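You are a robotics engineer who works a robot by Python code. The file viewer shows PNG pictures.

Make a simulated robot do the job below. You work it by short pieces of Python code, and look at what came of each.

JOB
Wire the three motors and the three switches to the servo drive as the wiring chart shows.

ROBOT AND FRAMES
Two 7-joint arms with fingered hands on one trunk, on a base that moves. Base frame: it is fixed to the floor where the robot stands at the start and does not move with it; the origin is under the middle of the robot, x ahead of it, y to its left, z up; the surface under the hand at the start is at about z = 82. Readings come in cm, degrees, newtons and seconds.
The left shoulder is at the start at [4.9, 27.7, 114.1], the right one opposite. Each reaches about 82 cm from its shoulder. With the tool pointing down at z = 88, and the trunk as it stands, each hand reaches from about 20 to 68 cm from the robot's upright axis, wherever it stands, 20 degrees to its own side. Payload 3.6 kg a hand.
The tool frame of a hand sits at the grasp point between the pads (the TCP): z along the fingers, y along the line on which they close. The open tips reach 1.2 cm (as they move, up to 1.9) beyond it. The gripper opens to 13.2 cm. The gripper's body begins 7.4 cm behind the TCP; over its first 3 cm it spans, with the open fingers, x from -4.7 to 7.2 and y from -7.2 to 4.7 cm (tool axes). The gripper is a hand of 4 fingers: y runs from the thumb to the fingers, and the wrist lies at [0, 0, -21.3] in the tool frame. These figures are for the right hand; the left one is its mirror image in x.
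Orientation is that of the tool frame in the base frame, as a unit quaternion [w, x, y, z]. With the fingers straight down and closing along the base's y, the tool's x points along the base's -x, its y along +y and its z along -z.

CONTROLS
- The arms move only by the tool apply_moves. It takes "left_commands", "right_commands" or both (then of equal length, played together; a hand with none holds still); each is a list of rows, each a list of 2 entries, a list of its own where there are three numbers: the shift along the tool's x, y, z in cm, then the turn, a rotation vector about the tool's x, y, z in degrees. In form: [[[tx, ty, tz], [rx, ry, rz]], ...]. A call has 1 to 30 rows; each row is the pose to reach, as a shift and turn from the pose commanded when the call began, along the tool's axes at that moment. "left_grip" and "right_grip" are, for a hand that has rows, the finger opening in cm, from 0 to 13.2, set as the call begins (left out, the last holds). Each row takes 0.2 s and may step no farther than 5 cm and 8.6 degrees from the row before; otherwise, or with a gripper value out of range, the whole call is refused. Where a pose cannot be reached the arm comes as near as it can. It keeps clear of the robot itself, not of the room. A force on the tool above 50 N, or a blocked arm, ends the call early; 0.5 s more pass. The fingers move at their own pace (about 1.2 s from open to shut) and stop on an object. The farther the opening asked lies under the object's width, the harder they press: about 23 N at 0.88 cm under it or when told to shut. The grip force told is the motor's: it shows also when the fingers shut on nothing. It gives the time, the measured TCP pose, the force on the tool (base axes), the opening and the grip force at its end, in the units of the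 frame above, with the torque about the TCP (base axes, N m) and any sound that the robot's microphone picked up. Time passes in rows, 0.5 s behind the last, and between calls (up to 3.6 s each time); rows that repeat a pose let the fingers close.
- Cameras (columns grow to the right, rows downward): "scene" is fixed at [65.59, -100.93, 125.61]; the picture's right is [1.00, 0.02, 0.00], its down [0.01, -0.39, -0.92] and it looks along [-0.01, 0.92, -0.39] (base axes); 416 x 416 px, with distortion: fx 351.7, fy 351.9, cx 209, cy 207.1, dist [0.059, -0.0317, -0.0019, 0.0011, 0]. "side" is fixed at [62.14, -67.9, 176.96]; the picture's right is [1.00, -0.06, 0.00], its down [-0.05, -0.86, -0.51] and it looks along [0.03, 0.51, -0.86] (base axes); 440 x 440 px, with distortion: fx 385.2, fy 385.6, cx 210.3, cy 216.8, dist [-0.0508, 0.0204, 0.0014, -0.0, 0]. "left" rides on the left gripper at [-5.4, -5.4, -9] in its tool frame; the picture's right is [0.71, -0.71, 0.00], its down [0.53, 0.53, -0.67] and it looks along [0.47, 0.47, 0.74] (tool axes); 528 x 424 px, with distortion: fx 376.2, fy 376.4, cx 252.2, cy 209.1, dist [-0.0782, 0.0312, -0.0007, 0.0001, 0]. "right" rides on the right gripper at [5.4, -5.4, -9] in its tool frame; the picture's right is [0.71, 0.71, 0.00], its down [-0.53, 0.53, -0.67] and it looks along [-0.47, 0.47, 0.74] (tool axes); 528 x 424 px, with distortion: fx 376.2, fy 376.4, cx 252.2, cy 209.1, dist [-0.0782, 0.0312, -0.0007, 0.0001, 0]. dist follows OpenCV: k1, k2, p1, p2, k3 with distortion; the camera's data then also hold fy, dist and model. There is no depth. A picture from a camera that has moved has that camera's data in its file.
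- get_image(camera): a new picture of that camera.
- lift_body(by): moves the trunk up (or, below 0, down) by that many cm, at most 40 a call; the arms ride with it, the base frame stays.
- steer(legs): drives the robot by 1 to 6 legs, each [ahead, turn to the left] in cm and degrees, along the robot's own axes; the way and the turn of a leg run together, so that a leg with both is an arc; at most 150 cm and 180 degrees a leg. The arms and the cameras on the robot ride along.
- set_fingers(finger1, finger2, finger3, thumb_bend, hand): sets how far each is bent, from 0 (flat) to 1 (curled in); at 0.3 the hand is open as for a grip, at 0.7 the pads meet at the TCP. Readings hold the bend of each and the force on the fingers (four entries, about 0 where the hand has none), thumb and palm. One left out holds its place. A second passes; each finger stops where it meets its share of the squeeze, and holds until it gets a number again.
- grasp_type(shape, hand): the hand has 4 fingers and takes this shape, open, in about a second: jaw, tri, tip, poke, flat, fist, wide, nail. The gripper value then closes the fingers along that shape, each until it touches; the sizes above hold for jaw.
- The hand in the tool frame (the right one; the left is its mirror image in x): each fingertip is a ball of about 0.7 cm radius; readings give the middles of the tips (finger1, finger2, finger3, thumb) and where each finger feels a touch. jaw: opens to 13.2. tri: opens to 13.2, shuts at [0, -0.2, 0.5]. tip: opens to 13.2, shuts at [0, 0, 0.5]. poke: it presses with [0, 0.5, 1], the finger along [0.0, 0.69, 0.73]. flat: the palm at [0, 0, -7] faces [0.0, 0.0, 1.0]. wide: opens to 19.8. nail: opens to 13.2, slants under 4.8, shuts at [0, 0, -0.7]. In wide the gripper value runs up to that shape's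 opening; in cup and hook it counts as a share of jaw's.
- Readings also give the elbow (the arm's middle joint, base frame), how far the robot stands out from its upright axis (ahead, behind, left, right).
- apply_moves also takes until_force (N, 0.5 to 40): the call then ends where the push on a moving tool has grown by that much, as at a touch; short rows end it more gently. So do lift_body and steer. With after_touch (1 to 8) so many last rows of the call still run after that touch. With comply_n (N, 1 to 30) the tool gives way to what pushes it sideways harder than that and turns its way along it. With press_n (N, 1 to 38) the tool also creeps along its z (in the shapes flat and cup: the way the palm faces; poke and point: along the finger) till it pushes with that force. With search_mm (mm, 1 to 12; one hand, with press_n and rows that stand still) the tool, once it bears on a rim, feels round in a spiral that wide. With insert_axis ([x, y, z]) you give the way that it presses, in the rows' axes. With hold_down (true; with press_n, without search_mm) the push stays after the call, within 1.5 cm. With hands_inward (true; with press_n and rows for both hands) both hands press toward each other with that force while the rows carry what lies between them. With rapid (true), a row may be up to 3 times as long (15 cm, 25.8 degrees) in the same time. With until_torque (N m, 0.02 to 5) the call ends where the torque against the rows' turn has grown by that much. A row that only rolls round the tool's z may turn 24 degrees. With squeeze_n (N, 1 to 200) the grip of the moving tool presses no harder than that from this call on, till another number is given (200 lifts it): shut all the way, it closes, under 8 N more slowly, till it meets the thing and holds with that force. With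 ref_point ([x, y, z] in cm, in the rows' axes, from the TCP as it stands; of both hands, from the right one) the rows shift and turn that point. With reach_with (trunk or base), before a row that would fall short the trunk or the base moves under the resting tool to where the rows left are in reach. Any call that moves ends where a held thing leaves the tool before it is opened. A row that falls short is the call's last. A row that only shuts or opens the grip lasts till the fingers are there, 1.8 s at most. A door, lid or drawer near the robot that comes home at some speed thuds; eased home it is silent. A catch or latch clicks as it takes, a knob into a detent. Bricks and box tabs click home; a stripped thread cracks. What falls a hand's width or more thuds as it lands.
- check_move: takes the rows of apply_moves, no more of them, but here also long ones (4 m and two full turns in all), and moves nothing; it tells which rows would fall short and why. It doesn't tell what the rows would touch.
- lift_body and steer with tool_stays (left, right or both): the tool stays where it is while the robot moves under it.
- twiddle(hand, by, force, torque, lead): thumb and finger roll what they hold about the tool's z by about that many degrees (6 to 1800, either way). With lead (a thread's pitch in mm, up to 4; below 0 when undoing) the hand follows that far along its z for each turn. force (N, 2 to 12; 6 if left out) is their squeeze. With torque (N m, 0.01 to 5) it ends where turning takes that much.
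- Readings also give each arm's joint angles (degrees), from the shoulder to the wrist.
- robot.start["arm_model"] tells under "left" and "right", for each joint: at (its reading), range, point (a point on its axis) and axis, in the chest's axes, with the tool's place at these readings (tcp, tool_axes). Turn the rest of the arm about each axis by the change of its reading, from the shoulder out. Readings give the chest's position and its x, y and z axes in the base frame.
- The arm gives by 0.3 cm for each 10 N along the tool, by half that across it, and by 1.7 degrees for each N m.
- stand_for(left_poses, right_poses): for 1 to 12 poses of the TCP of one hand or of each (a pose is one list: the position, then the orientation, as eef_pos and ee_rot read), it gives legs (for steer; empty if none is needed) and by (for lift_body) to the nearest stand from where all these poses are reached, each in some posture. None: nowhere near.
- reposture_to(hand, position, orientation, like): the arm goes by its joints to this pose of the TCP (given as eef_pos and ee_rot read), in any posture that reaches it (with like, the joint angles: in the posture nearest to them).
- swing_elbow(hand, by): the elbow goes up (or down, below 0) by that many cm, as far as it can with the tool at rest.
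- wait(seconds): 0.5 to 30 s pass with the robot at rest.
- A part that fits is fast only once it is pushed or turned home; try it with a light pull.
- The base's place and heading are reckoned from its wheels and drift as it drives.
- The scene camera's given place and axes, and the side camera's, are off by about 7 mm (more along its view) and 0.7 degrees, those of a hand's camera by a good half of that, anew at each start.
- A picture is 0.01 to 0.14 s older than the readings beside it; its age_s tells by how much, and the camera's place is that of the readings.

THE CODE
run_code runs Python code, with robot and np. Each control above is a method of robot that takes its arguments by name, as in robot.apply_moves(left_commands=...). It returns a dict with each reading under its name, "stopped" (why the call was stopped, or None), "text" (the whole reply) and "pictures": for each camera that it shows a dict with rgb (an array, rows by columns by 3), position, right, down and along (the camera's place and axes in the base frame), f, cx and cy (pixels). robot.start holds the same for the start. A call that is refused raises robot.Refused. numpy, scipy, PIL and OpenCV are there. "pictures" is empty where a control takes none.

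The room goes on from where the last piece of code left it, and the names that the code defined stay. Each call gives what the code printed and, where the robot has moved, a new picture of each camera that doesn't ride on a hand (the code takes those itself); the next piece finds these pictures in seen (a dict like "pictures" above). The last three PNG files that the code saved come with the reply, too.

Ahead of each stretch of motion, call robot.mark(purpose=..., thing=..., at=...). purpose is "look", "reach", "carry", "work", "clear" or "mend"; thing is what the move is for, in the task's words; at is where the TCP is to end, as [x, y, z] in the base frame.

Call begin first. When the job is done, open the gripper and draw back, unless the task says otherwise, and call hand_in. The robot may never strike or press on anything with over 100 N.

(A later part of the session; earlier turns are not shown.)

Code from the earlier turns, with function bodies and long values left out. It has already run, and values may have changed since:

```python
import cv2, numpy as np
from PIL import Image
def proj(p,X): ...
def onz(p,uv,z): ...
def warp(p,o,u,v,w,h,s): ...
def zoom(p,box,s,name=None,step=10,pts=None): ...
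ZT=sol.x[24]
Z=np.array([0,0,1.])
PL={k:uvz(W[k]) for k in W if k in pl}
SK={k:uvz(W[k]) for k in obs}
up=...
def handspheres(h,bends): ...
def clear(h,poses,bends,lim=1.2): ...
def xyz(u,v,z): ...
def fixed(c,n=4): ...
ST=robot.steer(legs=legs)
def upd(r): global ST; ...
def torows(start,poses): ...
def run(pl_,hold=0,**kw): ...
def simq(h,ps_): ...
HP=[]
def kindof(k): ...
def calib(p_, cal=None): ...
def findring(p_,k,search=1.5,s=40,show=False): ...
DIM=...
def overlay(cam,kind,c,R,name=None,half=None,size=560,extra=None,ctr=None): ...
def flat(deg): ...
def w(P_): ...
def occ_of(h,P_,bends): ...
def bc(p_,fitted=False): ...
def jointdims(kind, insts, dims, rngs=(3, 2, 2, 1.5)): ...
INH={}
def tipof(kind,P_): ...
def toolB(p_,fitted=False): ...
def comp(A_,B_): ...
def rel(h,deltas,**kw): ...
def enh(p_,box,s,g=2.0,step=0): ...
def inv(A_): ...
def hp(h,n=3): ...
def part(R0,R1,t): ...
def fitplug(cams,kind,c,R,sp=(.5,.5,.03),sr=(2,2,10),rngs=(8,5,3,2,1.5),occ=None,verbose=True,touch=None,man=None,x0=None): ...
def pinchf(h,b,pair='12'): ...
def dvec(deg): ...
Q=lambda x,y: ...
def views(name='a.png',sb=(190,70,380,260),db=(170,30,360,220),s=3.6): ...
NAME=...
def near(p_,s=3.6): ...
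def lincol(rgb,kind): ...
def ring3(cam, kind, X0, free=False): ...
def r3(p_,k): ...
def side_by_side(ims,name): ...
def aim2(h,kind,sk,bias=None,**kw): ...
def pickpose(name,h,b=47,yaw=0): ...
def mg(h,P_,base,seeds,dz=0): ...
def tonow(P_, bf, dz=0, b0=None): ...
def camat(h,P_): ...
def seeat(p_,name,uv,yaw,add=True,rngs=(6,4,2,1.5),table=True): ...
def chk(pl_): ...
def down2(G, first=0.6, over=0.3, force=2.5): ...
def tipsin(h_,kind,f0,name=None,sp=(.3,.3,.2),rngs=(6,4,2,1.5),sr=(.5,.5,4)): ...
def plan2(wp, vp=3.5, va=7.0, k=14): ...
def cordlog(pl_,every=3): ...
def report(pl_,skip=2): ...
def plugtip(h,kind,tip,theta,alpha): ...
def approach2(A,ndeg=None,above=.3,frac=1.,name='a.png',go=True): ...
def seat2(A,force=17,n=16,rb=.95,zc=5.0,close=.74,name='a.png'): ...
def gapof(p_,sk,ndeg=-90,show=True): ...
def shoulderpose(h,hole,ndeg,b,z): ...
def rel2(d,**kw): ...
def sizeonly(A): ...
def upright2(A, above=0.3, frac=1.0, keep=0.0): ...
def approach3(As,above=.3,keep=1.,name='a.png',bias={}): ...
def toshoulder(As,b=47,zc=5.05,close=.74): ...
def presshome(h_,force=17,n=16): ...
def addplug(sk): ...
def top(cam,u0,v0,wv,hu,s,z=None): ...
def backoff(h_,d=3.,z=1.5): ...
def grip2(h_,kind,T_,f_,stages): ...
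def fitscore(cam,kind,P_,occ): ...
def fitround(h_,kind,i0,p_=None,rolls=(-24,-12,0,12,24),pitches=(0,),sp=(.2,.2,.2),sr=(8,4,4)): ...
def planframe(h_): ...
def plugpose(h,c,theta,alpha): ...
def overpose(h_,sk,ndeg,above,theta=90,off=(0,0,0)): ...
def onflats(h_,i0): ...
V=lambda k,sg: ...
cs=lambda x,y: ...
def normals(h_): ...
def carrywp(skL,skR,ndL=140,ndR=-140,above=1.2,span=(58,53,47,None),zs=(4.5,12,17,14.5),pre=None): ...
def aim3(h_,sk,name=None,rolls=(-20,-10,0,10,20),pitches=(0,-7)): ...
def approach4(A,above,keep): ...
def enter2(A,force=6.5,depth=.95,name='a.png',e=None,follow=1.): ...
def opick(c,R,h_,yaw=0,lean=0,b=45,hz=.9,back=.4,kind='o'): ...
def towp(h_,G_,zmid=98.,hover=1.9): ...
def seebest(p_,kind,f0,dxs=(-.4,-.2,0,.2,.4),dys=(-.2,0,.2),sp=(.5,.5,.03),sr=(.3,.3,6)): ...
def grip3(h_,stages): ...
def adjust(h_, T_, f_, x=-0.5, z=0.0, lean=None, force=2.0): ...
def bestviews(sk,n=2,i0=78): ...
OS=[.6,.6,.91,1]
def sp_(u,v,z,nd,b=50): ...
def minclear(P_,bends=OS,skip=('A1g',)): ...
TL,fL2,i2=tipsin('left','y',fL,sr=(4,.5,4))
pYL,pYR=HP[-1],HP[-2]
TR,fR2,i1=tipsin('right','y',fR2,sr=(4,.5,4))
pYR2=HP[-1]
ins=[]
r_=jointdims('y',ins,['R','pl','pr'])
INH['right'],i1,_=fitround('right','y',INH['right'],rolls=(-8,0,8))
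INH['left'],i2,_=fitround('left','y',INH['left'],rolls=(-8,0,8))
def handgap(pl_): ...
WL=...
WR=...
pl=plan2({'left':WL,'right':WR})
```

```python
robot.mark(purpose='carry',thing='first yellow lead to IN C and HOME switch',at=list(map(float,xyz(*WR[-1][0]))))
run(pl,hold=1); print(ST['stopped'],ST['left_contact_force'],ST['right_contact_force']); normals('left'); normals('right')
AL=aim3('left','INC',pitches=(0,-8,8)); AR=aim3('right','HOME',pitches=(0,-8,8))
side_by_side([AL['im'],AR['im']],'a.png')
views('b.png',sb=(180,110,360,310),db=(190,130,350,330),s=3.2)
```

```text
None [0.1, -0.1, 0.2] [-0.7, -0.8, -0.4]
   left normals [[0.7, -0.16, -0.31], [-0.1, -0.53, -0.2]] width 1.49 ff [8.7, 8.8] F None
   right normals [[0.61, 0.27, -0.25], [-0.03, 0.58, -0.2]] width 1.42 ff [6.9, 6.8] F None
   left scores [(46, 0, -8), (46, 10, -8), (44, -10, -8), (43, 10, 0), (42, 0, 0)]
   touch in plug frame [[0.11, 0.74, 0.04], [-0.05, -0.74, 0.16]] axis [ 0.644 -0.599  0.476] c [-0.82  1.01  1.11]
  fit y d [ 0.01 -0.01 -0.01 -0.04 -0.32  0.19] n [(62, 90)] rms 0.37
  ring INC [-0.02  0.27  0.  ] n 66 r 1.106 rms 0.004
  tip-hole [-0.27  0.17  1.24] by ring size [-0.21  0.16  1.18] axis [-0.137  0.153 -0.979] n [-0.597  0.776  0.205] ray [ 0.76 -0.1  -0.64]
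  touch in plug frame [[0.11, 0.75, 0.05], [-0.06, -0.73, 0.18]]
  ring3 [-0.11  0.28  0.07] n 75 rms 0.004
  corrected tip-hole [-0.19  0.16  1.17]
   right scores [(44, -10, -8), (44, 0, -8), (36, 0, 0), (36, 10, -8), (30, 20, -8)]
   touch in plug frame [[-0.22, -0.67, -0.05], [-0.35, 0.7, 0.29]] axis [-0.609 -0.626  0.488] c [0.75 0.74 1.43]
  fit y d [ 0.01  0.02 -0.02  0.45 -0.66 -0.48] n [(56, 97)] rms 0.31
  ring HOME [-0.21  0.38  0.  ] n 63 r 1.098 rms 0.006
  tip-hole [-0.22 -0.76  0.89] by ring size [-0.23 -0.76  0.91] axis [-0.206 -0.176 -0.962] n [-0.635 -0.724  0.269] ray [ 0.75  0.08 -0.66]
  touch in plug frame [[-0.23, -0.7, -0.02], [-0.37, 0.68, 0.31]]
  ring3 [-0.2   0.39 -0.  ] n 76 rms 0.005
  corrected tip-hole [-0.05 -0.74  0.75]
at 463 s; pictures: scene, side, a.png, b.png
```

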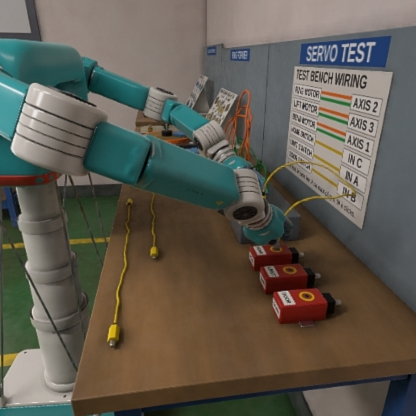

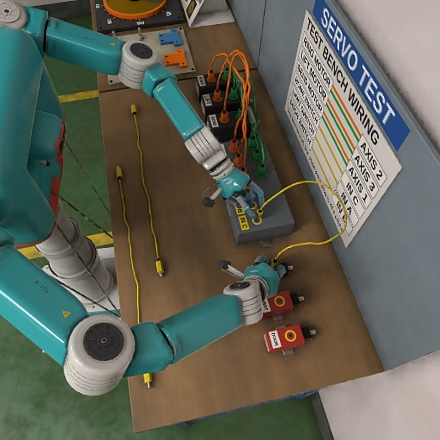

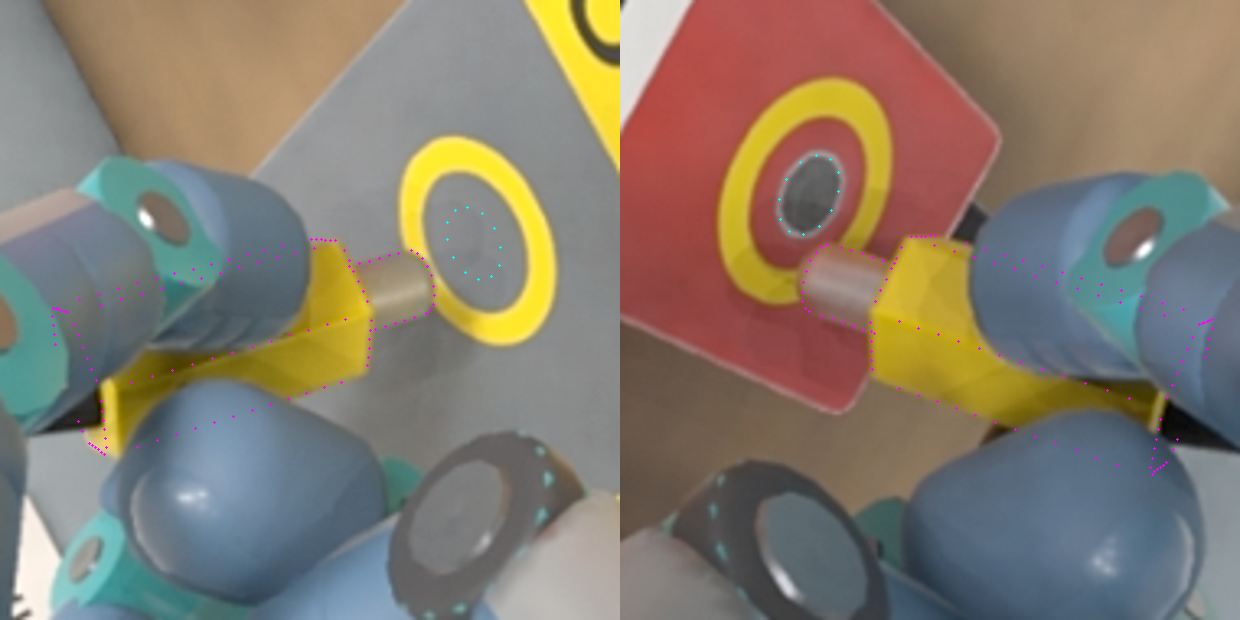

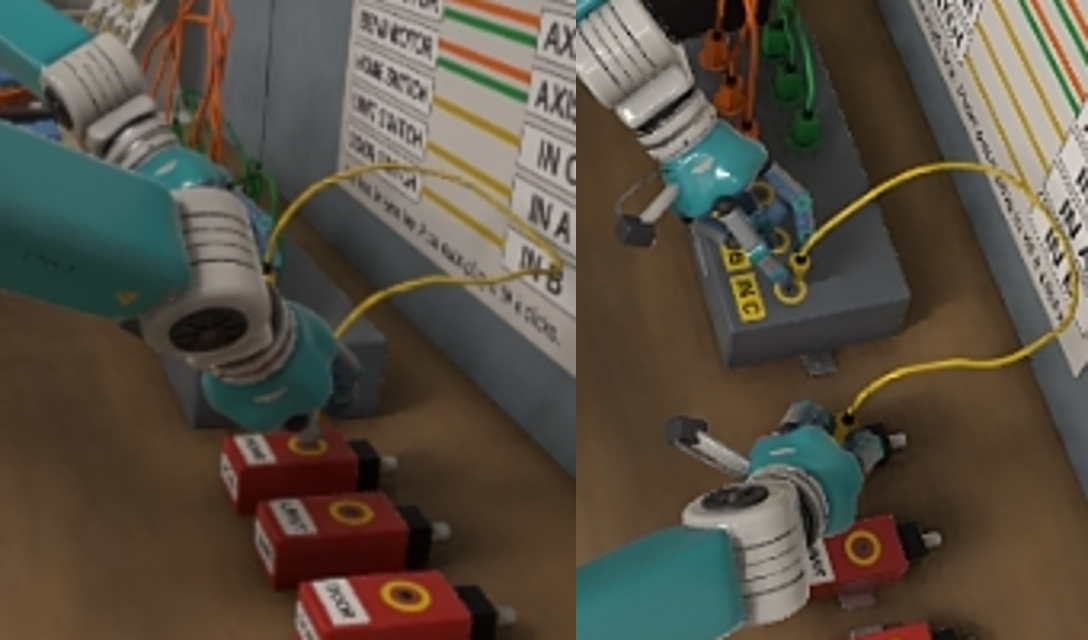

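```python
pinchf('right',.87); print(ST['right_fingertips'][:2]); normals('right')
INH['left']=AL['i']; INH['right']=AR['i']
AL=aim3('left','INC',rolls=(0,),pitches=(0,-4)); AR=aim3('right','HOME',rolls=(-6,6),pitches=(0,-4))
def approach5(As,keeps,above=.35,name='a.png'):
    args={}
    for A,keep in zip(As,keeps):
        h_=A['h']; INH[h_]=A['i']; goal=upright2(A,above,keep=keep); T_=A['T']; tp=tipof(A['kind'],A['i']); t0=T_[0]+T_[1]@tp; t1=goal[0]+goal[1]@tp
        cl={k:v for k,v in clear(h_,[w(goal),w(up(goal,-1))],ST[h_+'_bend'],1.).items()}; print('  ',h_,'clear',cl,'tool z',goal[1][:,2].round(2))
        if [1 for k,v in cl.items() if v<.25 and not k[1].startswith('cord')]: print('  not moved'); return As
        ps_=[]
        for t in (.15,.4,.68,.9,1,1,1): R=part(T_[1],goal[1],t); ps_.append((t0+(t1-t0)*t-R@tp,R))
        args[h_+'_commands']=torows(T_,ps_)
    robot.mark(purpose='work',thing='plugs into '+' and '.join(NAME[A['sk']] for A in As),at=list(map(float,xyz(*(goal[0]-[0,0,1.5])))))
    upd(robot.apply_moves(**args)); print('  ',ST['stopped'],[ST[A['h']+'_contact_force'] for A in As])
    out=[aim3(A['h'],A['sk'],rolls=(0,),pitches=(0,-4)) for A in As]
    side_by_side([A['im'] for A in out],name); return out
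AL,AR=approach5([AL,AR],[7,6])
```

```text
[[1.36, 0.06, 0.7], [-0.02, 1.59, 0.64]]
   right normals [[0.63, 0.22, -0.24], [0.09, 0.64, -0.18]] width 1.39 ff [9.4, 10.0] F [-0.12, 0.04, -0.25]
   left scores [(47, 0, 0), (46, 0, -4)]
   touch in plug frame [[0.12, 0.74, 0.16], [-0.09, -0.72, 0.24]] axis [ 0.638 -0.612  0.468] c [-0.78  1.05  1.16]
  fit y d [ 0.   -0.   -0.   -0.12 -0.07  0.05] n [(63, 89)] rms 0.36
  ring INC [-0.02  0.27  0.  ] n 66 r 1.106 rms 0.004
  tip-hole [-0.25  0.19  1.21] by ring size [-0.18  0.18  1.16] axis [-0.15   0.149 -0.977] n [-0.605  0.768  0.21 ] ray [ 0.76 -0.1  -0.64]
  touch in plug frame [[0.11, 0.75, 0.17], [-0.09, -0.72, 0.24]]
  ring3 [-0.1   0.28  0.07] n 75 rms 0.004
  corrected tip-hole [-0.16  0.18  1.14]
   right scores [(41, -6, 0), (40, -6, -4), (38, 6, -4), (36, 6, 0)]
   touch in plug frame [[-0.29, -0.7, 0.01], [-0.4, 0.67, 0.23]] axis [-0.652 -0.605  0.458] c [0.69 0.79 1.48]
  fit y d [ 0.    0.   -0.    0.29 -0.04  0.05] n [(54, 98)] rms 0.32
  ring HOME [-0.19  0.39  0.  ] n 66 r 1.098 rms 0.008
  tip-hole [-0.14 -0.97  0.93] by ring size [-0.15 -0.97  0.94] axis [-0.183 -0.23  -0.956] n [-0.613 -0.733  0.294] ray [ 0.75  0.08 -0.66]
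  touch in plug frame [[-0.29, -0.7, 0.01], [-0.4, 0.67, 0.23]]
  ring3 [-0.19  0.39 -0.01] n 80 rms 0.005
  corrected tip-hole [ 0.02 -0.95  0.79]
   left clear {('f3', 'drive'): 0.96} tool z [ 0.52 -0.64 -0.57]
   right clear {} tool z [ 0.58  0.6  -0.55]
   None [[0.1, 0.4, -0.3], [-0.4, -0.6, -0.4]]
   left scores [(44, 0, 0), (42, 0, -4)]
   touch in plug frame [[0.07, 0.71, 0.23], [-0.03, -0.68, 0.29]] axis [ 0.649 -0.593  0.477] c [-0.8   1.04  1.15]
  fit y d [-0.    0.    0.    0.    0.19 -0.26] n [(59, 90)] rms 0.35
  ring INC [-0.02  0.28  0.  ] n 63 r 1.112 rms 0.006
  tip-hole [ 0.02 -0.02  0.34] by ring size [ 0.15 -0.04  0.25] axis [-0.057  0.095 -0.994] n [-0.613  0.782  0.11 ] ray [ 0.82 -0.12 -0.56]
  touch in plug frame [[0.06, 0.7, 0.22], [-0.03, -0.68, 0.29]]
  ring3 [-0.19  0.3   0.11] n 71 rms 0.007
  corrected tip-hole [ 0.19 -0.04  0.22]
   right scores [(42, 0, -4), (42, 0, 0)]
   touch in plug frame [[-0.26, -0.7, 0.04], [-0.36, 0.67, 0.18]] axis [-0.654 -0.619  0.434] c [0.66 0.81 1.52]
  fit y d [0.   0.   0.   0.23 0.19 0.06] n [(51, 100)] rms 0.27
  ring HOME [-0.03  0.43  0.  ] n 63 r 1.108 rms 0.010
  tip-hole [-0.33  0.01  0.48] by ring size [-0.25  0.02  0.42] axis [-0.091 -0.089 -0.992] n [-0.649 -0.75   0.127] ray [ 0.84  0.09 -0.54]
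  touch in plug frame [[-0.26, -0.7, 0.04], [-0.36, 0.67, 0.17]]
  ring3 [-0.16  0.41  0.08] n 74 rms 0.007
  corrected tip-hole [-0.02  0.05  0.27]
at 465 s; pictures: scene, side, a.png
```

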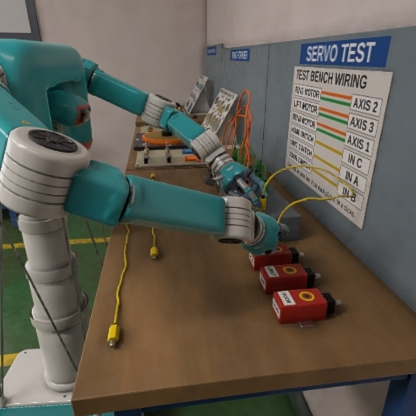

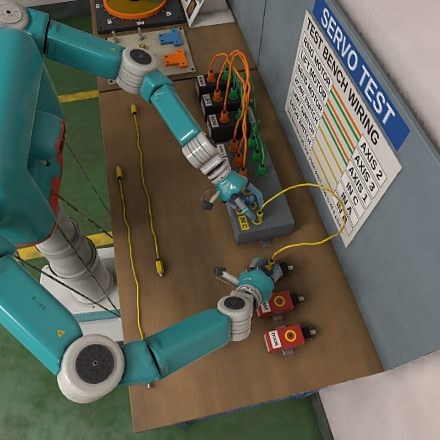

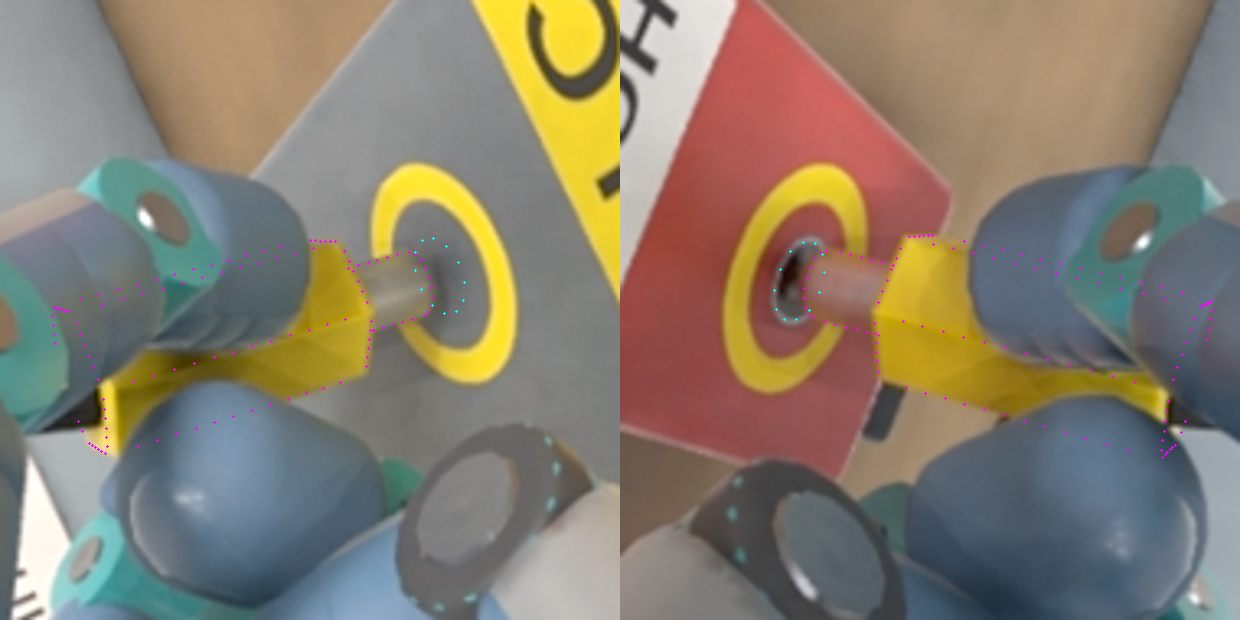

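```python
ims=[]; info=[]
for i,p_ in enumerate(HP):
    cam=bc(p_); X=SK['INC']; d=X-cam['position']
    if d@cam['along']<4: continue
    uv=proj(cam,X)[0]
    if not(12<uv[0]<516 and 12<uv[1]<412): continue
    im=warp(cam,X+[2,2,0],[0,-1,0],[-1,0,0],4,4,50); g=im.astype(int); m=((g[...,0]>g[...,2]+50)&(g[...,1]>g[...,2]+40)).mean()
    if m>.1: ims.append(Image.fromarray(im)); info.append((i,p_['hand'],round(float(np.linalg.norm(d)))))
print(info)
side_by_side(ims[:6],'a.png')
sdv=fixed('side',10)
side_by_side([enh(AL['p'],(0,0,528,424),1.5,g=1.5),zoom(sdv,(235,180,275,235),11,step=0)],'b.png')
```

```text
[(84, 'right', 19), (169, 'left', 15), (171, 'left', 15), (173, 'left', 14)]
at 465 s; pictures: a.png, b.png
```

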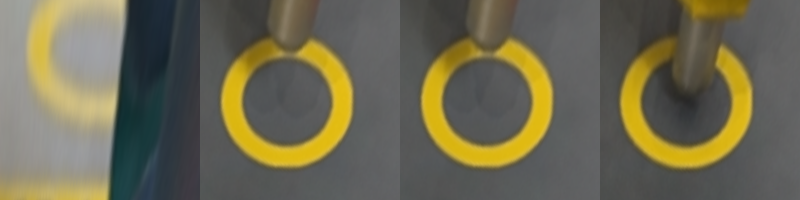

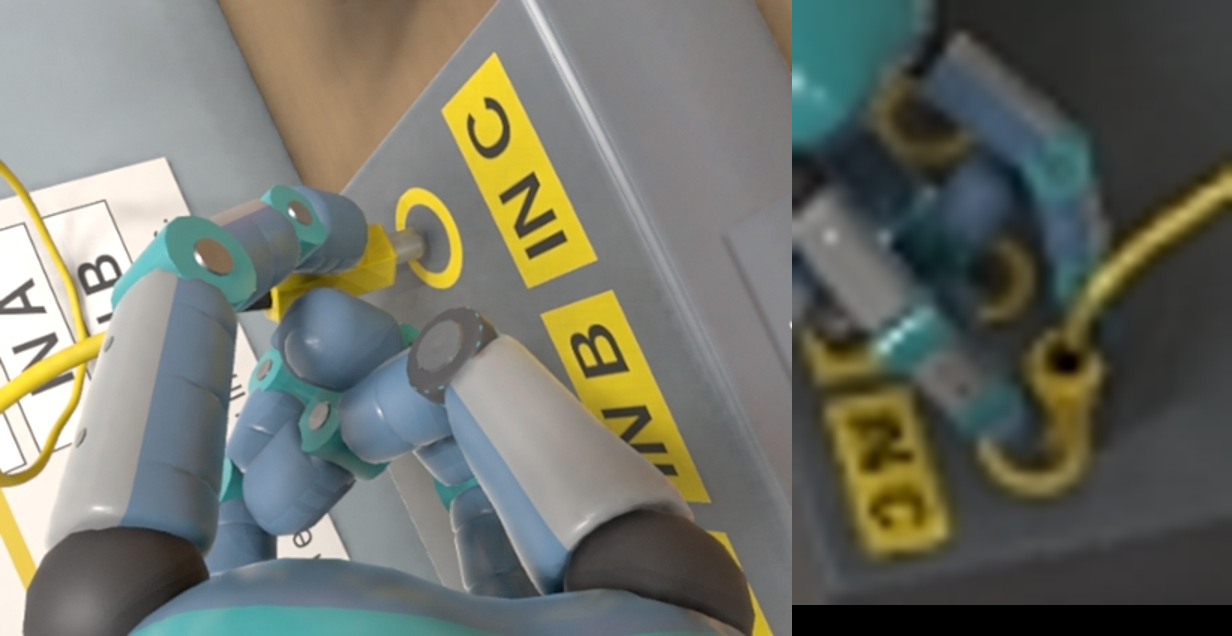

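```python
fr=[robot.get_image(camera='left')['pictures']['left'] for i in range(6)]
side_by_side([enh(f_,(250,115,320,200),2.8,g=1.6) for f_ in fr],'a.png')
ims=[]
for nm_ in ['sd','sc','sdv','scv']:
    c_=globals()[nm_]; ims.append(Image.fromarray(warp(c_,SK['INA']+[2.5,2.5,0],[0,-1,0],[-1,0,0],15,5,20)))
o=Image.new('RGB',(300,400)); [o.paste(i,(0,100*k)) for k,i in enumerate(ims)]; o.resize((600,800)).save('b.png')
```

```text
at 465 s; pictures: a.png, b.png
```

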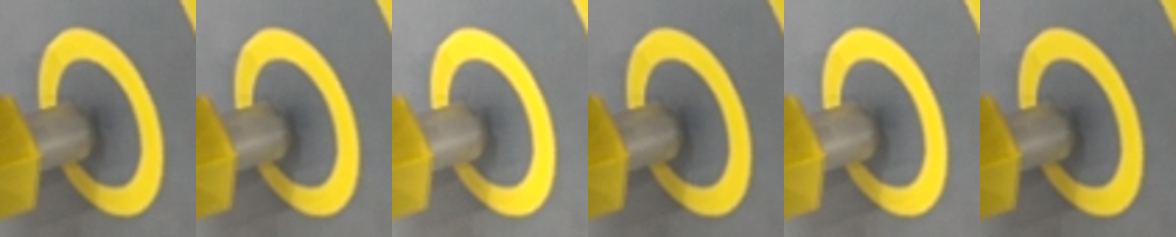

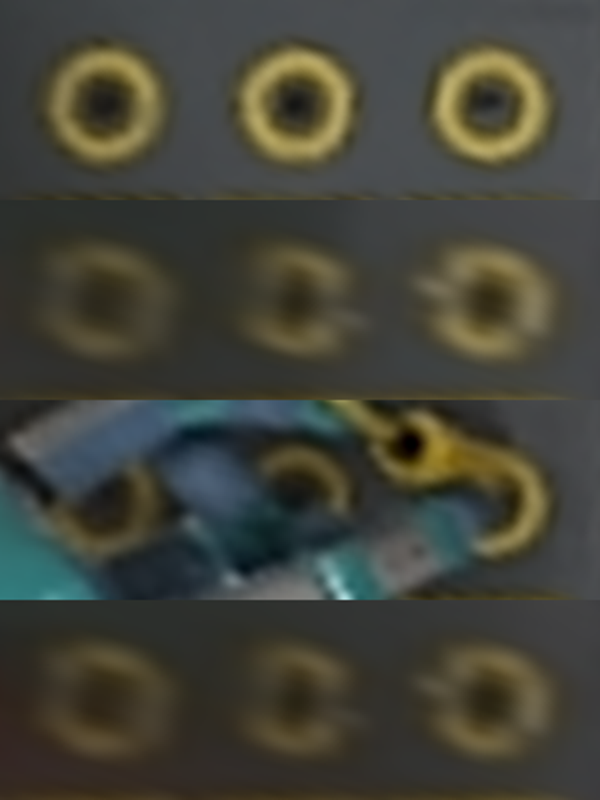

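```python
sizeonly(AL); sizeonly(AR)
AR=enter2(AR,force=5.5)
```

```text
fit y d [ 0.05 -0.08 -0.06 -0.91  0.05  0.98] n [(59, 89)] rms 0.35
left size-only tip-hole [ 0.26 -0.06  0.17] along ray 0.09 axis [-0.07   0.084 -0.994]
  fit y d [ 0.01  0.01 -0.01  0.09 -0.1  -0.06] n [(51, 100)] rms 0.26
right size-only tip-hole [-0.19  0.03  0.39] along ray 0.01 axis [-0.093 -0.089 -0.992]
  stop  of 13 F [-1.1, -0.4, 4.2] ff [8.4, 8.4] went -0.84 gap was 0.27 []
   right scores [(31, 0, np.float64(7.293293459688861)), (30, 0, 0), (29, 0, np.float64(3.6466467298444303)), (27, 0, np.float64(-3.6466467298444303))]
   touch in plug frame [[-0.2, -0.66, 0.09], [-0.35, 0.6, 0.24]] axis [-0.615 -0.563  0.552] c [0.76 0.86 1.46]
  fit y d [-0.01 -0.    0.01  0.01  0.16  0.14] n [(43, 93)] rms 0.31
  ring HOME [0.14 0.44 0.  ] n 53 r 1.114 rms 0.009
  tip-hole [-0.36 -0.06 -0.24] by ring size [-0.2  -0.04 -0.33] axis [ 0.019 -0.003 -1.   ] n [-0.647 -0.762 -0.011] ray [ 0.87  0.11 -0.48]
  touch in plug frame [[-0.2, -0.66, 0.09], [-0.34, 0.61, 0.24]]
  ring3 [-0.11  0.41  0.14] n 63 rms 0.006
  corrected tip-hole [ 0.08  0.   -0.48]
at 468 s; pictures: scene, side, a.png
```

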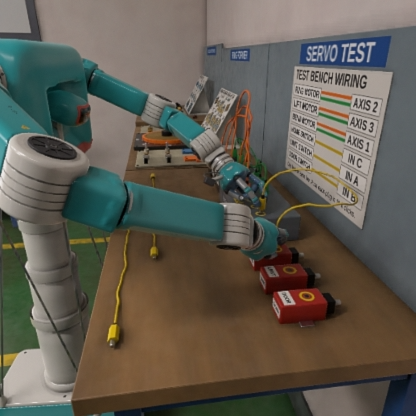

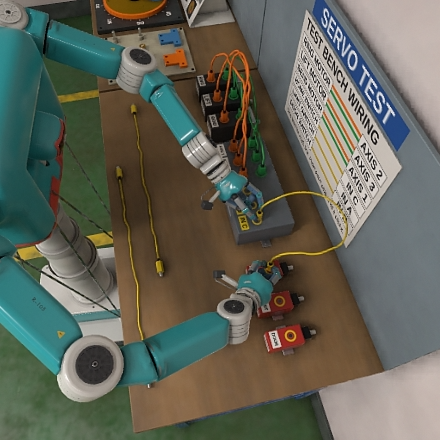

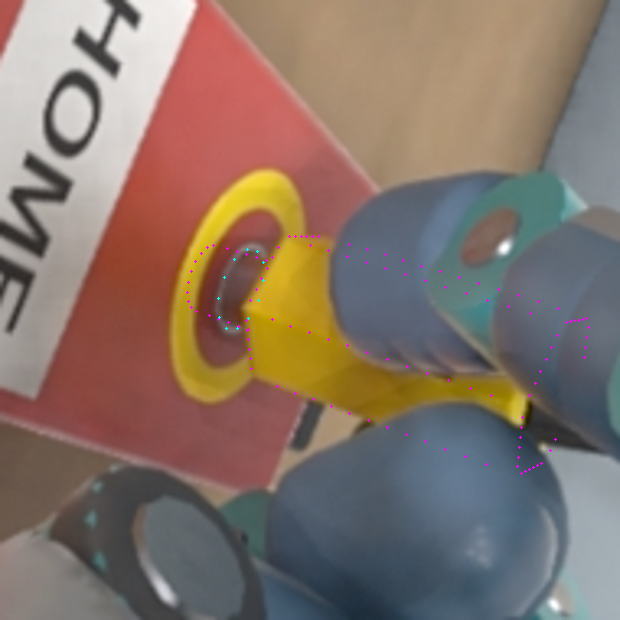

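```python
INH['left']=AL['i']; AL=aim3('left','INC',rolls=(0,),pitches=(0,))
AL=enter2(AL,force=5.5,e=AL['e']-.04*AL['ray'])
```

```text
left scores [(40, 0, 0)]
   touch in plug frame [[0.03, 0.77, 0.13], [-0.05, -0.75, 0.2]] axis [ 0.655 -0.585  0.478] c [-0.82  1.02  1.12]
  fit y d [-0.    0.    0.   -0.09  0.03 -0.1 ] n [(55, 91)] rms 0.34
  ring INC [-0.03  0.29  0.  ] n 62 r 1.111 rms 0.005
  tip-hole [-0.04  0.05  0.38] by ring size [0.08 0.03 0.31] axis [-0.051  0.1   -0.994] n [-0.609  0.785  0.111] ray [ 0.82 -0.13 -0.56]
  touch in plug frame [[0.03, 0.77, 0.13], [-0.04, -0.75, 0.2]]
  ring3 [-0.19  0.31  0.11] n 70 rms 0.005
  corrected tip-hole [0.12 0.02 0.28]
  stop stopped in row 13 (left hand): the force on the tool changed by as muc of 13 F [0.1, -0.7, 1.0] ff [8.9, 8.0] went -0.8 gap was 0.3 []
   left scores [(34, 0, 0), (34, 0, np.float64(3.2288425552349023)), (33, 0, np.float64(6.4576851104698045)), (29, 0, np.float64(-3.2288425552349023))]
   touch in plug frame [[0.13, 0.75, 0.1], [-0.04, -0.67, 0.24]] axis [ 0.6   -0.629  0.494] c [-0.93  1.05  1.04]
  fit y d [-0.    0.    0.    0.14 -0.03  0.37] n [(48, 87)] rms 0.40
  ring INC [0.32 0.29 0.  ] n 51 r 1.126 rms 0.006
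  tip-hole [-0.6   0.12 -0.28] by ring size [-0.31  0.07 -0.44] axis [-0.096  0.029 -0.995] n [-0.585  0.807  0.08 ] ray [ 0.85 -0.15 -0.5 ]
  touch in plug frame [[0.14, 0.75, 0.1], [-0.04, -0.67, 0.24]]
  ring3 [-0.09  0.36  0.24] n 55 rms 0.005
  corrected tip-hole [-0.19  0.04 -0.52]
at 471 s; pictures: scene, side, a.png
```

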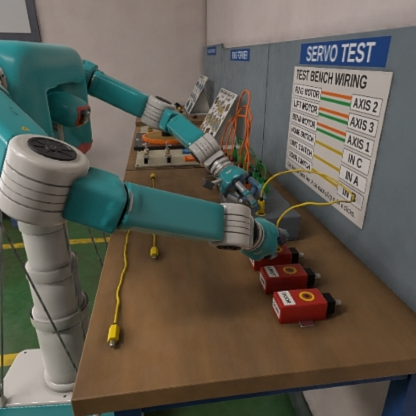

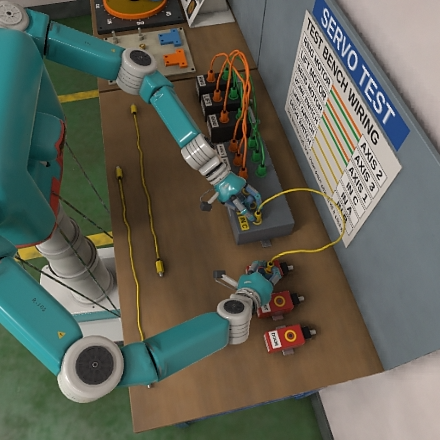

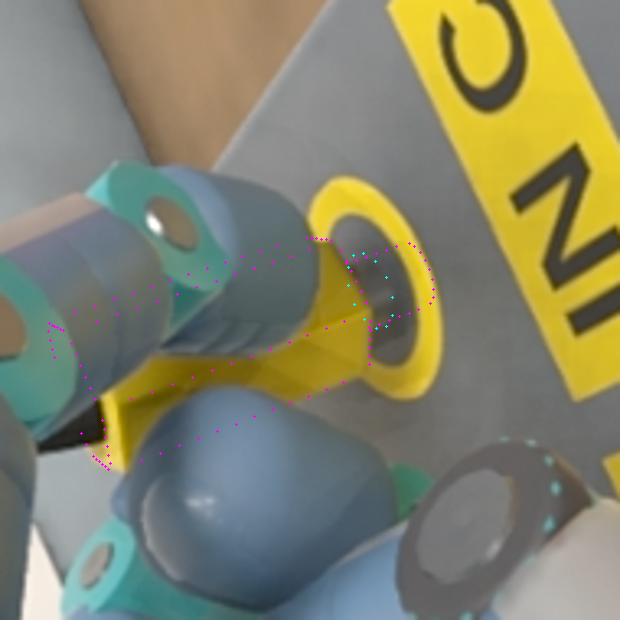

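```python
AR=aim2('right','y','HOME',prior=AR['i'],sp=(.06,.06,.06),sr=(2,1.5,1.5),rngs=(3,2,1.5),name=None)
pa=toshoulder([AL,AR],b=50,close=.76); side_by_side([near(pa['left'],3),near(pa['right'],3)],'a.png')
```

```text
fit y d [-0.    0.01 -0.01  0.41 -0.1  -0.19] n [(44, 93)] rms 0.35
  ring HOME [0.14 0.44 0.  ] n 53 r 1.114 rms 0.014
  tip-hole [-0.33 -0.06 -0.27] by ring size [-0.18 -0.04 -0.36] axis [ 0.016 -0.    -1.   ] n [-0.653 -0.757 -0.01 ] ray [ 0.87  0.12 -0.48]
  touch in plug frame [[-0.2, -0.66, 0.13], [-0.36, 0.67, 0.22]]
  ring3 [-0.12  0.41  0.14] n 63 rms 0.007
  corrected tip-hole [ 0.11  0.   -0.52]
   left ndeg 130 shift [ 0.36 -0.32  2.7 ] turn 5.9
   right ndeg -135 shift [0.69 0.5  2.16] turn 7.2
   left closed [[-0.89, -0.01, 0.42], [0.04, 1.07, 0.37]] [4.5, 3.6, 0.0, 0.1] [-0.06, 0.23, 0.69] []
   right closed [[0.94, -0.05, 0.39], [0.04, 1.31, 0.46]] [4.8, 4.2, 0.0, 0.0] [0.12, 0.02, 0.53] []
at 477 s; pictures: scene, side, a.png
```

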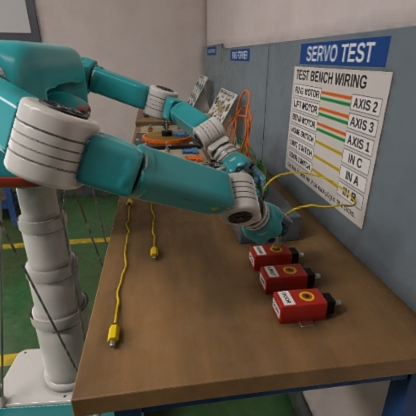

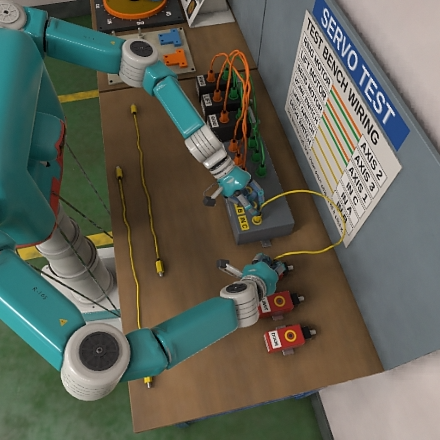

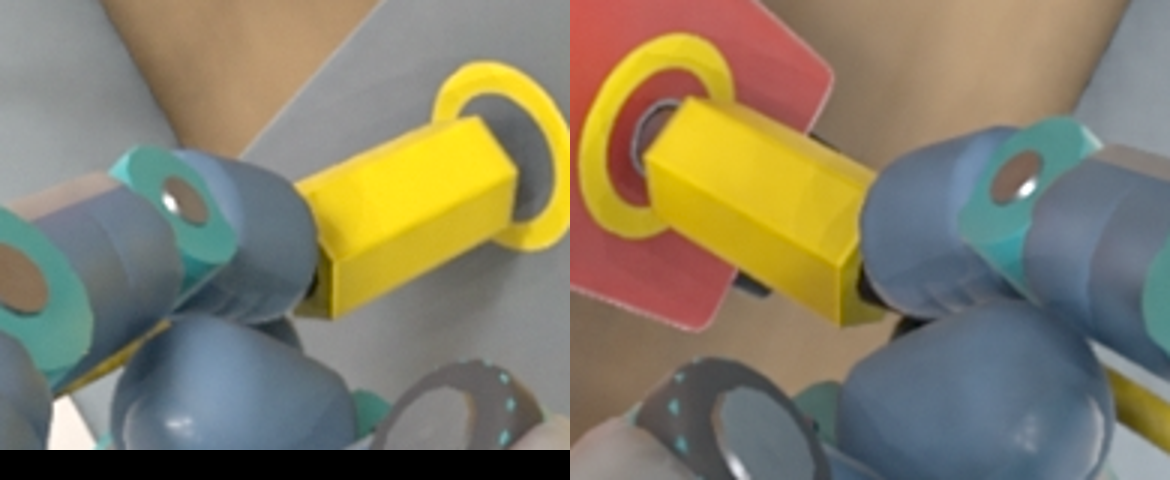

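```python
pbL=presshome('left',n=18); pbR=presshome('right',n=18)
side_by_side([near(pbL,3),near(pbR,3)],'a.png')
```

```text
left stop stopped in row 16 (l F [-1.6, 0.1, 3.5] ff [7.6, 7.1, 0.0, 0.1] tips [[-1.01, -0.05, 0.39], [0.01, 1.17, 0.51]] went -0.93 ['heard: snap']
   right stop stopped in row 17 (r F [-2.5, 1.6, 4.7] ff [9.8, 4.5, 0.1, 0.1] tips [[1.13, 0.05, 0.53], [0.07, 1.14, 0.35]] went -0.82 ['heard: snap']
at 485 s; pictures: scene, side, a.png
```

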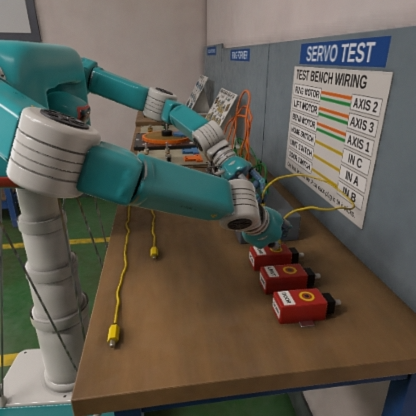

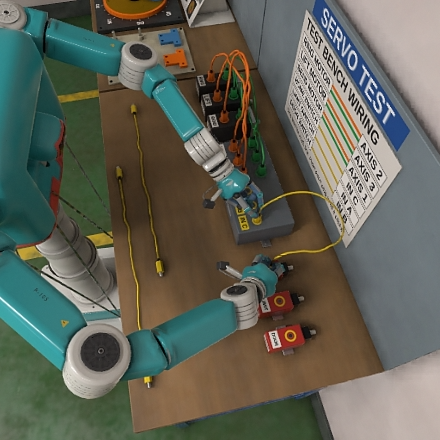

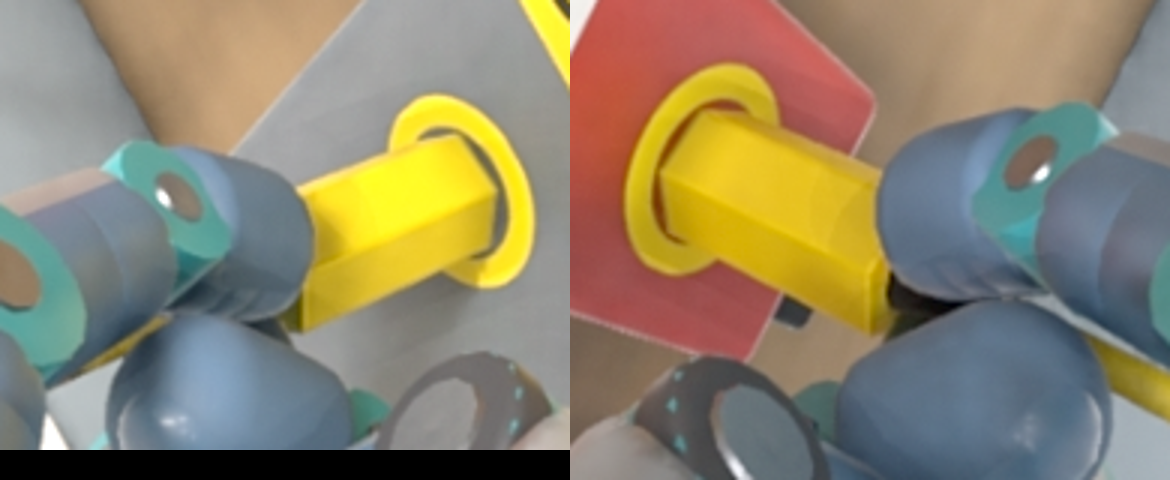

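```python
addplug('INC'); addplug('HOME')
def gapround(p_,sk):
    kind=kindof(sk); cam=bc(p_); d=findring(calib(p_),sk,.8)
    X0=onz(cam,d['uv'],SK[sk][2])[0] if d else SK[sk]; o_=ring3(cam,kind,X0); X=o_['X'] if o_ and o_['n']>20 else X0; out=[]
    for nd in range(0,60,10):
        n=dvec(nd); R=np.c_[-Z,np.cross(n,-Z),n]
        f_=fitplug([cam],kind,X+[0,0,1.55],R,sp=(.3,.03,.03),sr=(8,1.,1.),rngs=(5,3,2,1.5),verbose=False,occ=occ_of(p_['hand'],toolB(p_),[.67,.67,.91,1])); out.append((fitscore(cam,kind,f_,None),f_))
    out.sort(key=lambda x:-x[0]); f_=out[0][1]; print(sk,'ring n',o_['n'] if o_ else 0,'gap',(f_[0]+1.5*f_[1][:,0]-X).round(2)); return overlay(cam,kind,*f_,size=400)
side_by_side([gapround(pbL,'INC'),gapround(pbR,'HOME')],'a.png')
GR=opick(PL['Y2R'],flat(-90),'right',0,0,hz=.76,kind='y',b=47); GL=opick(PL['Y2L'],flat(90),'left',0,0,hz=.76,kind='y',b=47)
WL=towp('left',GL,zmid=99,hover=1.7); WR=towp('right',GR,zmid=96,hover=1.7)
pl=plan2({'left':WL,'right':WR},vp=4.4,va=8)
for h_ in pl: simq(h_,pl[h_]); print(clear(h_,pl[h_][2:],OS,1.5))
handgap(pl); ok=chk({'left':pl['left']+[w(GL)],'right':pl['right']+[w(GR)]})
```

```text
INC ring n 0 gap [-0.01 -0.06  0.08]
HOME ring n 0 gap [0.01 0.01 0.25]
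left rows 19 end q [  81.   53. -118.  126.   69.  -93.   57.] err 0.01 margin 12 elbow min z 111 end [ 49.  31. 121.]
{}
right rows 19 end q [  90.   24. -115.  108.   83.  -92.   53.] err 0.00 margin 18 elbow min z 114 end [ 47. -42. 121.]
{}
   hands apart (np.float64(11.6), 'f1', 'f1')
every row is in reach
at 485 s; pictures: scene, side, a.png
```

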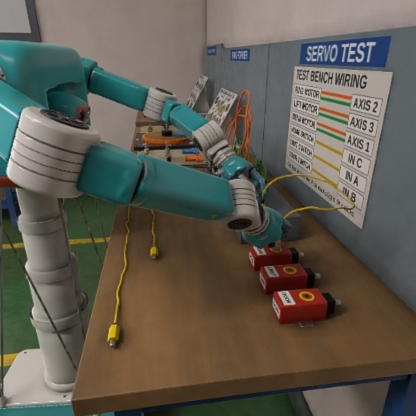

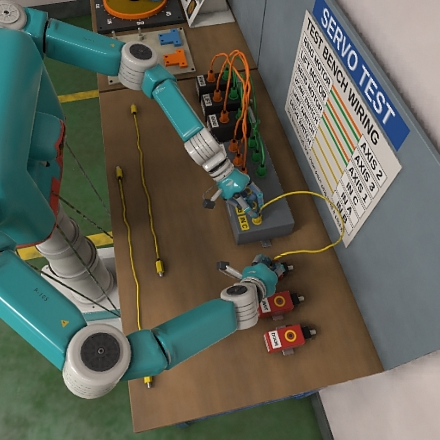

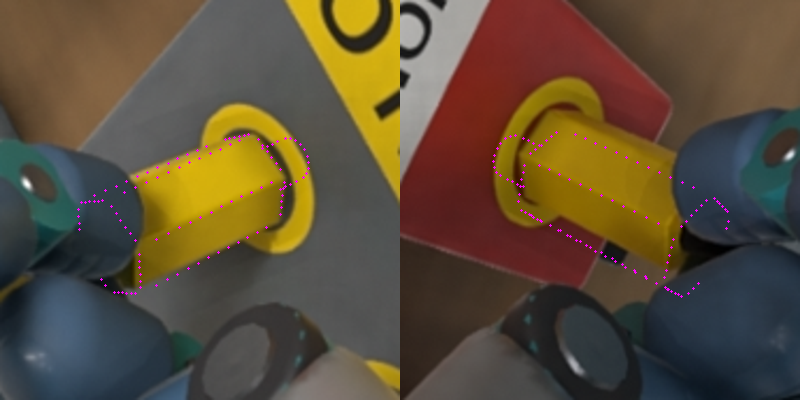

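```python
robot.mark(purpose='clear',thing='yellow plugs in IN C and HOME switch',at=list(map(float,xyz(*WR[0][0]))))
pinchf('left',.595); pinchf('right',.595)
robot.mark(purpose='reach',thing='both plugs of the second yellow lead',at=list(map(float,xyz(*GR[0]))))
pl=plan2({'left':WL,'right':WR},vp=4.4,va=8); run(pl,hold=1); print(ST['stopped'],ST['left_fingertips'][:2],ST['right_fingertips'][:2])
pR=hp('right'); pL=hp('left')
fR=seebest(pR,'y',(np.r_[PL['Y2R'][:2],ZT+.745],flat(-90)),dys=(-.3,0,.3),dxs=(-.5,-.25,0,.25,.5)); fL=seebest(pL,'y',(np.r_[PL['Y2L'][:2],ZT+.745],flat(90)),dys=(-.3,0,.3),dxs=(-.5,-.25,0,.25,.5))
side_by_side([overlay(bc(pL),'y',*fL,size=500),overlay(bc(pR),'y',*fR,size=500)],'a.png')
```

```text
None [[-2.45, -0.07, 0.47], [0.06, 2.44, 0.5]] [[2.55, 0.02, 0.51], [-0.04, 2.56, 0.51]]
   right [48, 48, 48, 24, 23, 21] [ 45.99 -34.62  82.79] yaw -89.7
   left [39, 39, 38, 38, 22, 18] [45.79 24.36 82.79] yaw 88.9
at 492 s; pictures: scene, side, a.png
```

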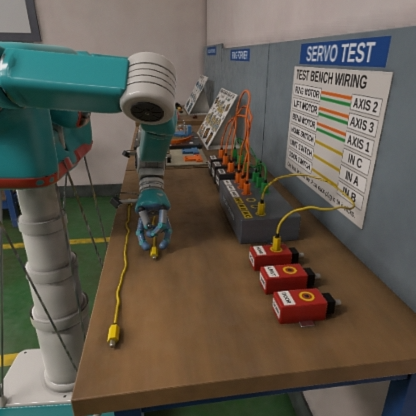

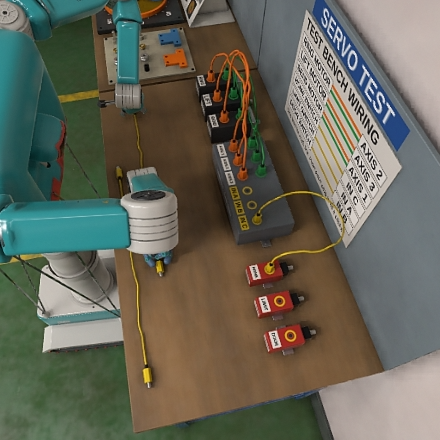

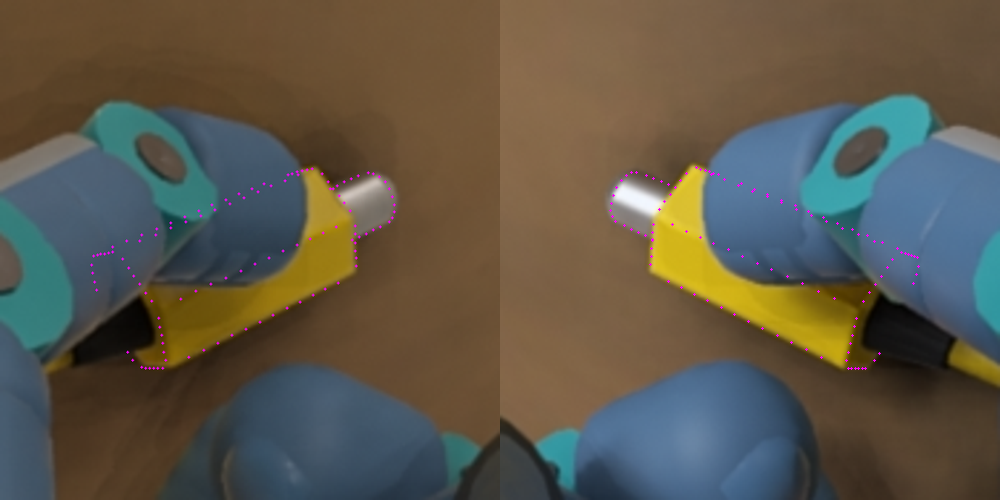

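```python
GR=opick(*fR,'right',0,0,back=.5,hz=.63,kind='y',b=47); GL=opick(*fL,'left',0,0,back=.5,hz=.74,kind='y',b=47)
down2({'right':GR,'left':GL},over=0.2,first=.5,force=2.5)
TR,fR2,i1=tipsin('right','y',fR,sr=(4,.5,4)); TL,fL2,i2=tipsin('left','y',fL,sr=(4,.5,4)); side_by_side([i2,i1],'a.png'); normals('right'); normals('left')
```

```text
stopped in row 10 (right hand): the force on the tool changed by as much as was asked; the commanded pose now lies on the row's line, as far along as the tool got
right left to go [ 0.01 -0.03 -0.18] ff [1.7, 1.7, 0.0, 0.0] F [0.3, -0.5, 3.2]
left left to go [-0.13 -0.01  0.05] ff [0.0, 0.0, 0.0, 0.1] F [0.5, 0.1, -0.3]
  fit y d [-0.04 -0.03  0.04 -1.43 -0.09  0.36] n [(70, 85)] rms 0.34
right tips in plug frame [[-0.58, -1.66, 0.0], [-0.52, 1.77, 0.06]] plug [ 45.96 -34.59  82.83]
  fit y d [ 0.16 -0.16 -0.1  -0.24 -0.05  0.55] n [(78, 93)] rms 0.41
left tips in plug frame [[-0.73, 1.83, 0.16], [-0.74, -1.72, 0.11]] plug [45.95 24.52 82.69]
   right normals [[-0.14, 0.24, -0.7], [0.01, 0.21, -0.63]] width 3.59 ff [1.7, 1.7] F None
   left normals [] width None ff [0.0, 0.0] F None
at 494 s; pictures: scene, side, a.png
```

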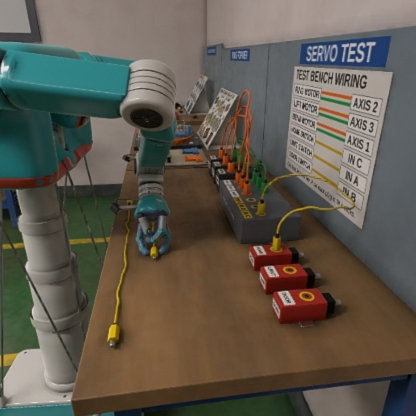

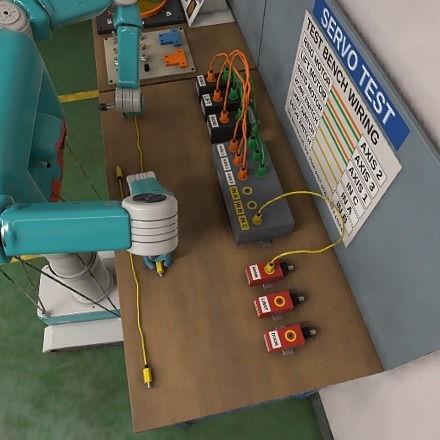

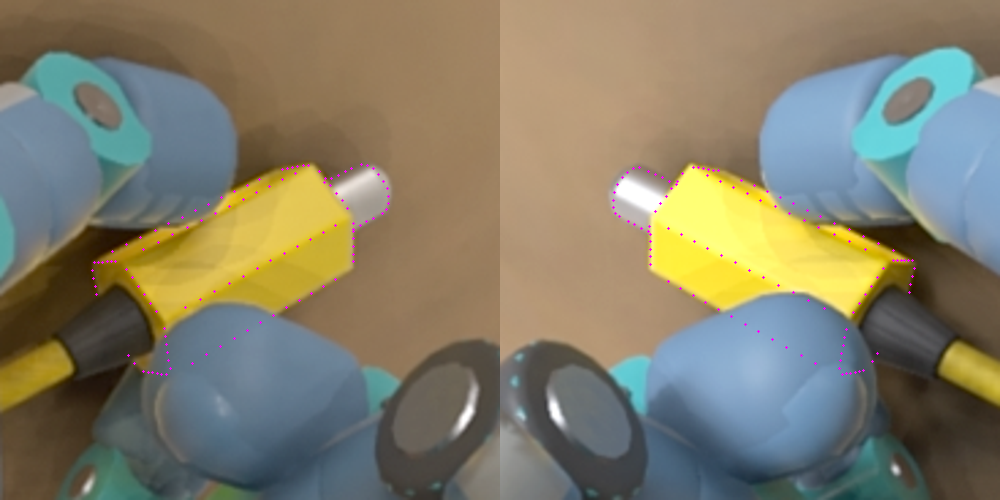

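```python
rel('left',[[0,.03*i,-.06*i] for i in range(1,6)],until_force=2); print((ST['stopped'] or '')[:30],ST['left_finger forces'][:2])
TL,fL2,i2=tipsin('left','y',fL2,sr=(4,.5,4))
grip3('right',(.70,.85)); grip3('left',(.70,.84))
INH['right'],i1,_=fitround('right','y',comp(inv(TR),fR2),sp=(.3,.3,.25),sr=(8,3,4)); INH['left'],i2,_=fitround('left','y',comp(inv(TL),fL2),sp=(.3,.3,.25),sr=(8,3,4)); side_by_side([i2,i1],'a.png')
```

```text
stopped in row 5 (left hand):  [1.2, 1.4]
  fit y d [ 0.05  0.04  0.    0.15 -0.08 -0.06] n [(77, 94)] rms 0.29
left tips in plug frame [[-0.66, 1.93, -0.02], [-0.59, -1.52, 0.01]] plug [45.91 24.57 82.69]
  right 0.7 [[2.01, 0.0, 0.66], [-0.04, 1.94, 0.73]]
   right normals [[0.61, -0.03, -0.14], [-0.56, -0.02, -0.09]] width 1.66 ff [2.9, 2.7] F [-0.03, 0.12, 1.53]
  right 0.85 [[1.83, 0.02, 0.81], [-0.01, 1.92, 0.84]]
   right normals [[0.5, -0.07, -0.01], [-0.39, -0.06, -0.07]] width 1.76 ff [6.8, 7.4] F [-0.29, 0.85, 1.33]
  left 0.7 [[-1.89, 0.03, 0.66], [0.02, 1.99, 0.62]]
   left normals [[0.42, 0.01, -0.16], [-0.49, -0.02, -0.16]] width 1.83 ff [2.1, 2.2] F [-0.11, -0.19, 0.33]
  left 0.84 [[-1.72, 0.04, 0.77], [0.02, 1.82, 0.58]]
   left normals [[0.37, -0.13, -0.1], [-0.43, -0.05, -0.06]] width 1.71 ff [7.8, 8.4] F [0.15, -0.81, 0.22]
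   right scores [(44, 0, 0), (42, -12, 0), (36, 12, 0), (24, -24, 0), (21, 24, 0)]
   touch in plug frame [[-0.4, -0.91, 0.0], [-0.28, 0.9, -0.03]] axis [-0.531 -0.491  0.69 ] c [0.74 0.77 1.1 ]
   left scores [(40, -12, 0), (40, 0, 0), (38, 12, 0), (30, -24, 0), (26, 24, 0)]
   touch in plug frame [[-0.13, 0.86, 0.05], [-0.24, -0.85, 0.05]] axis [ 0.534 -0.554  0.639] c [-0.87  0.92  0.83]
at 500 s; pictures: scene, side, a.png
```

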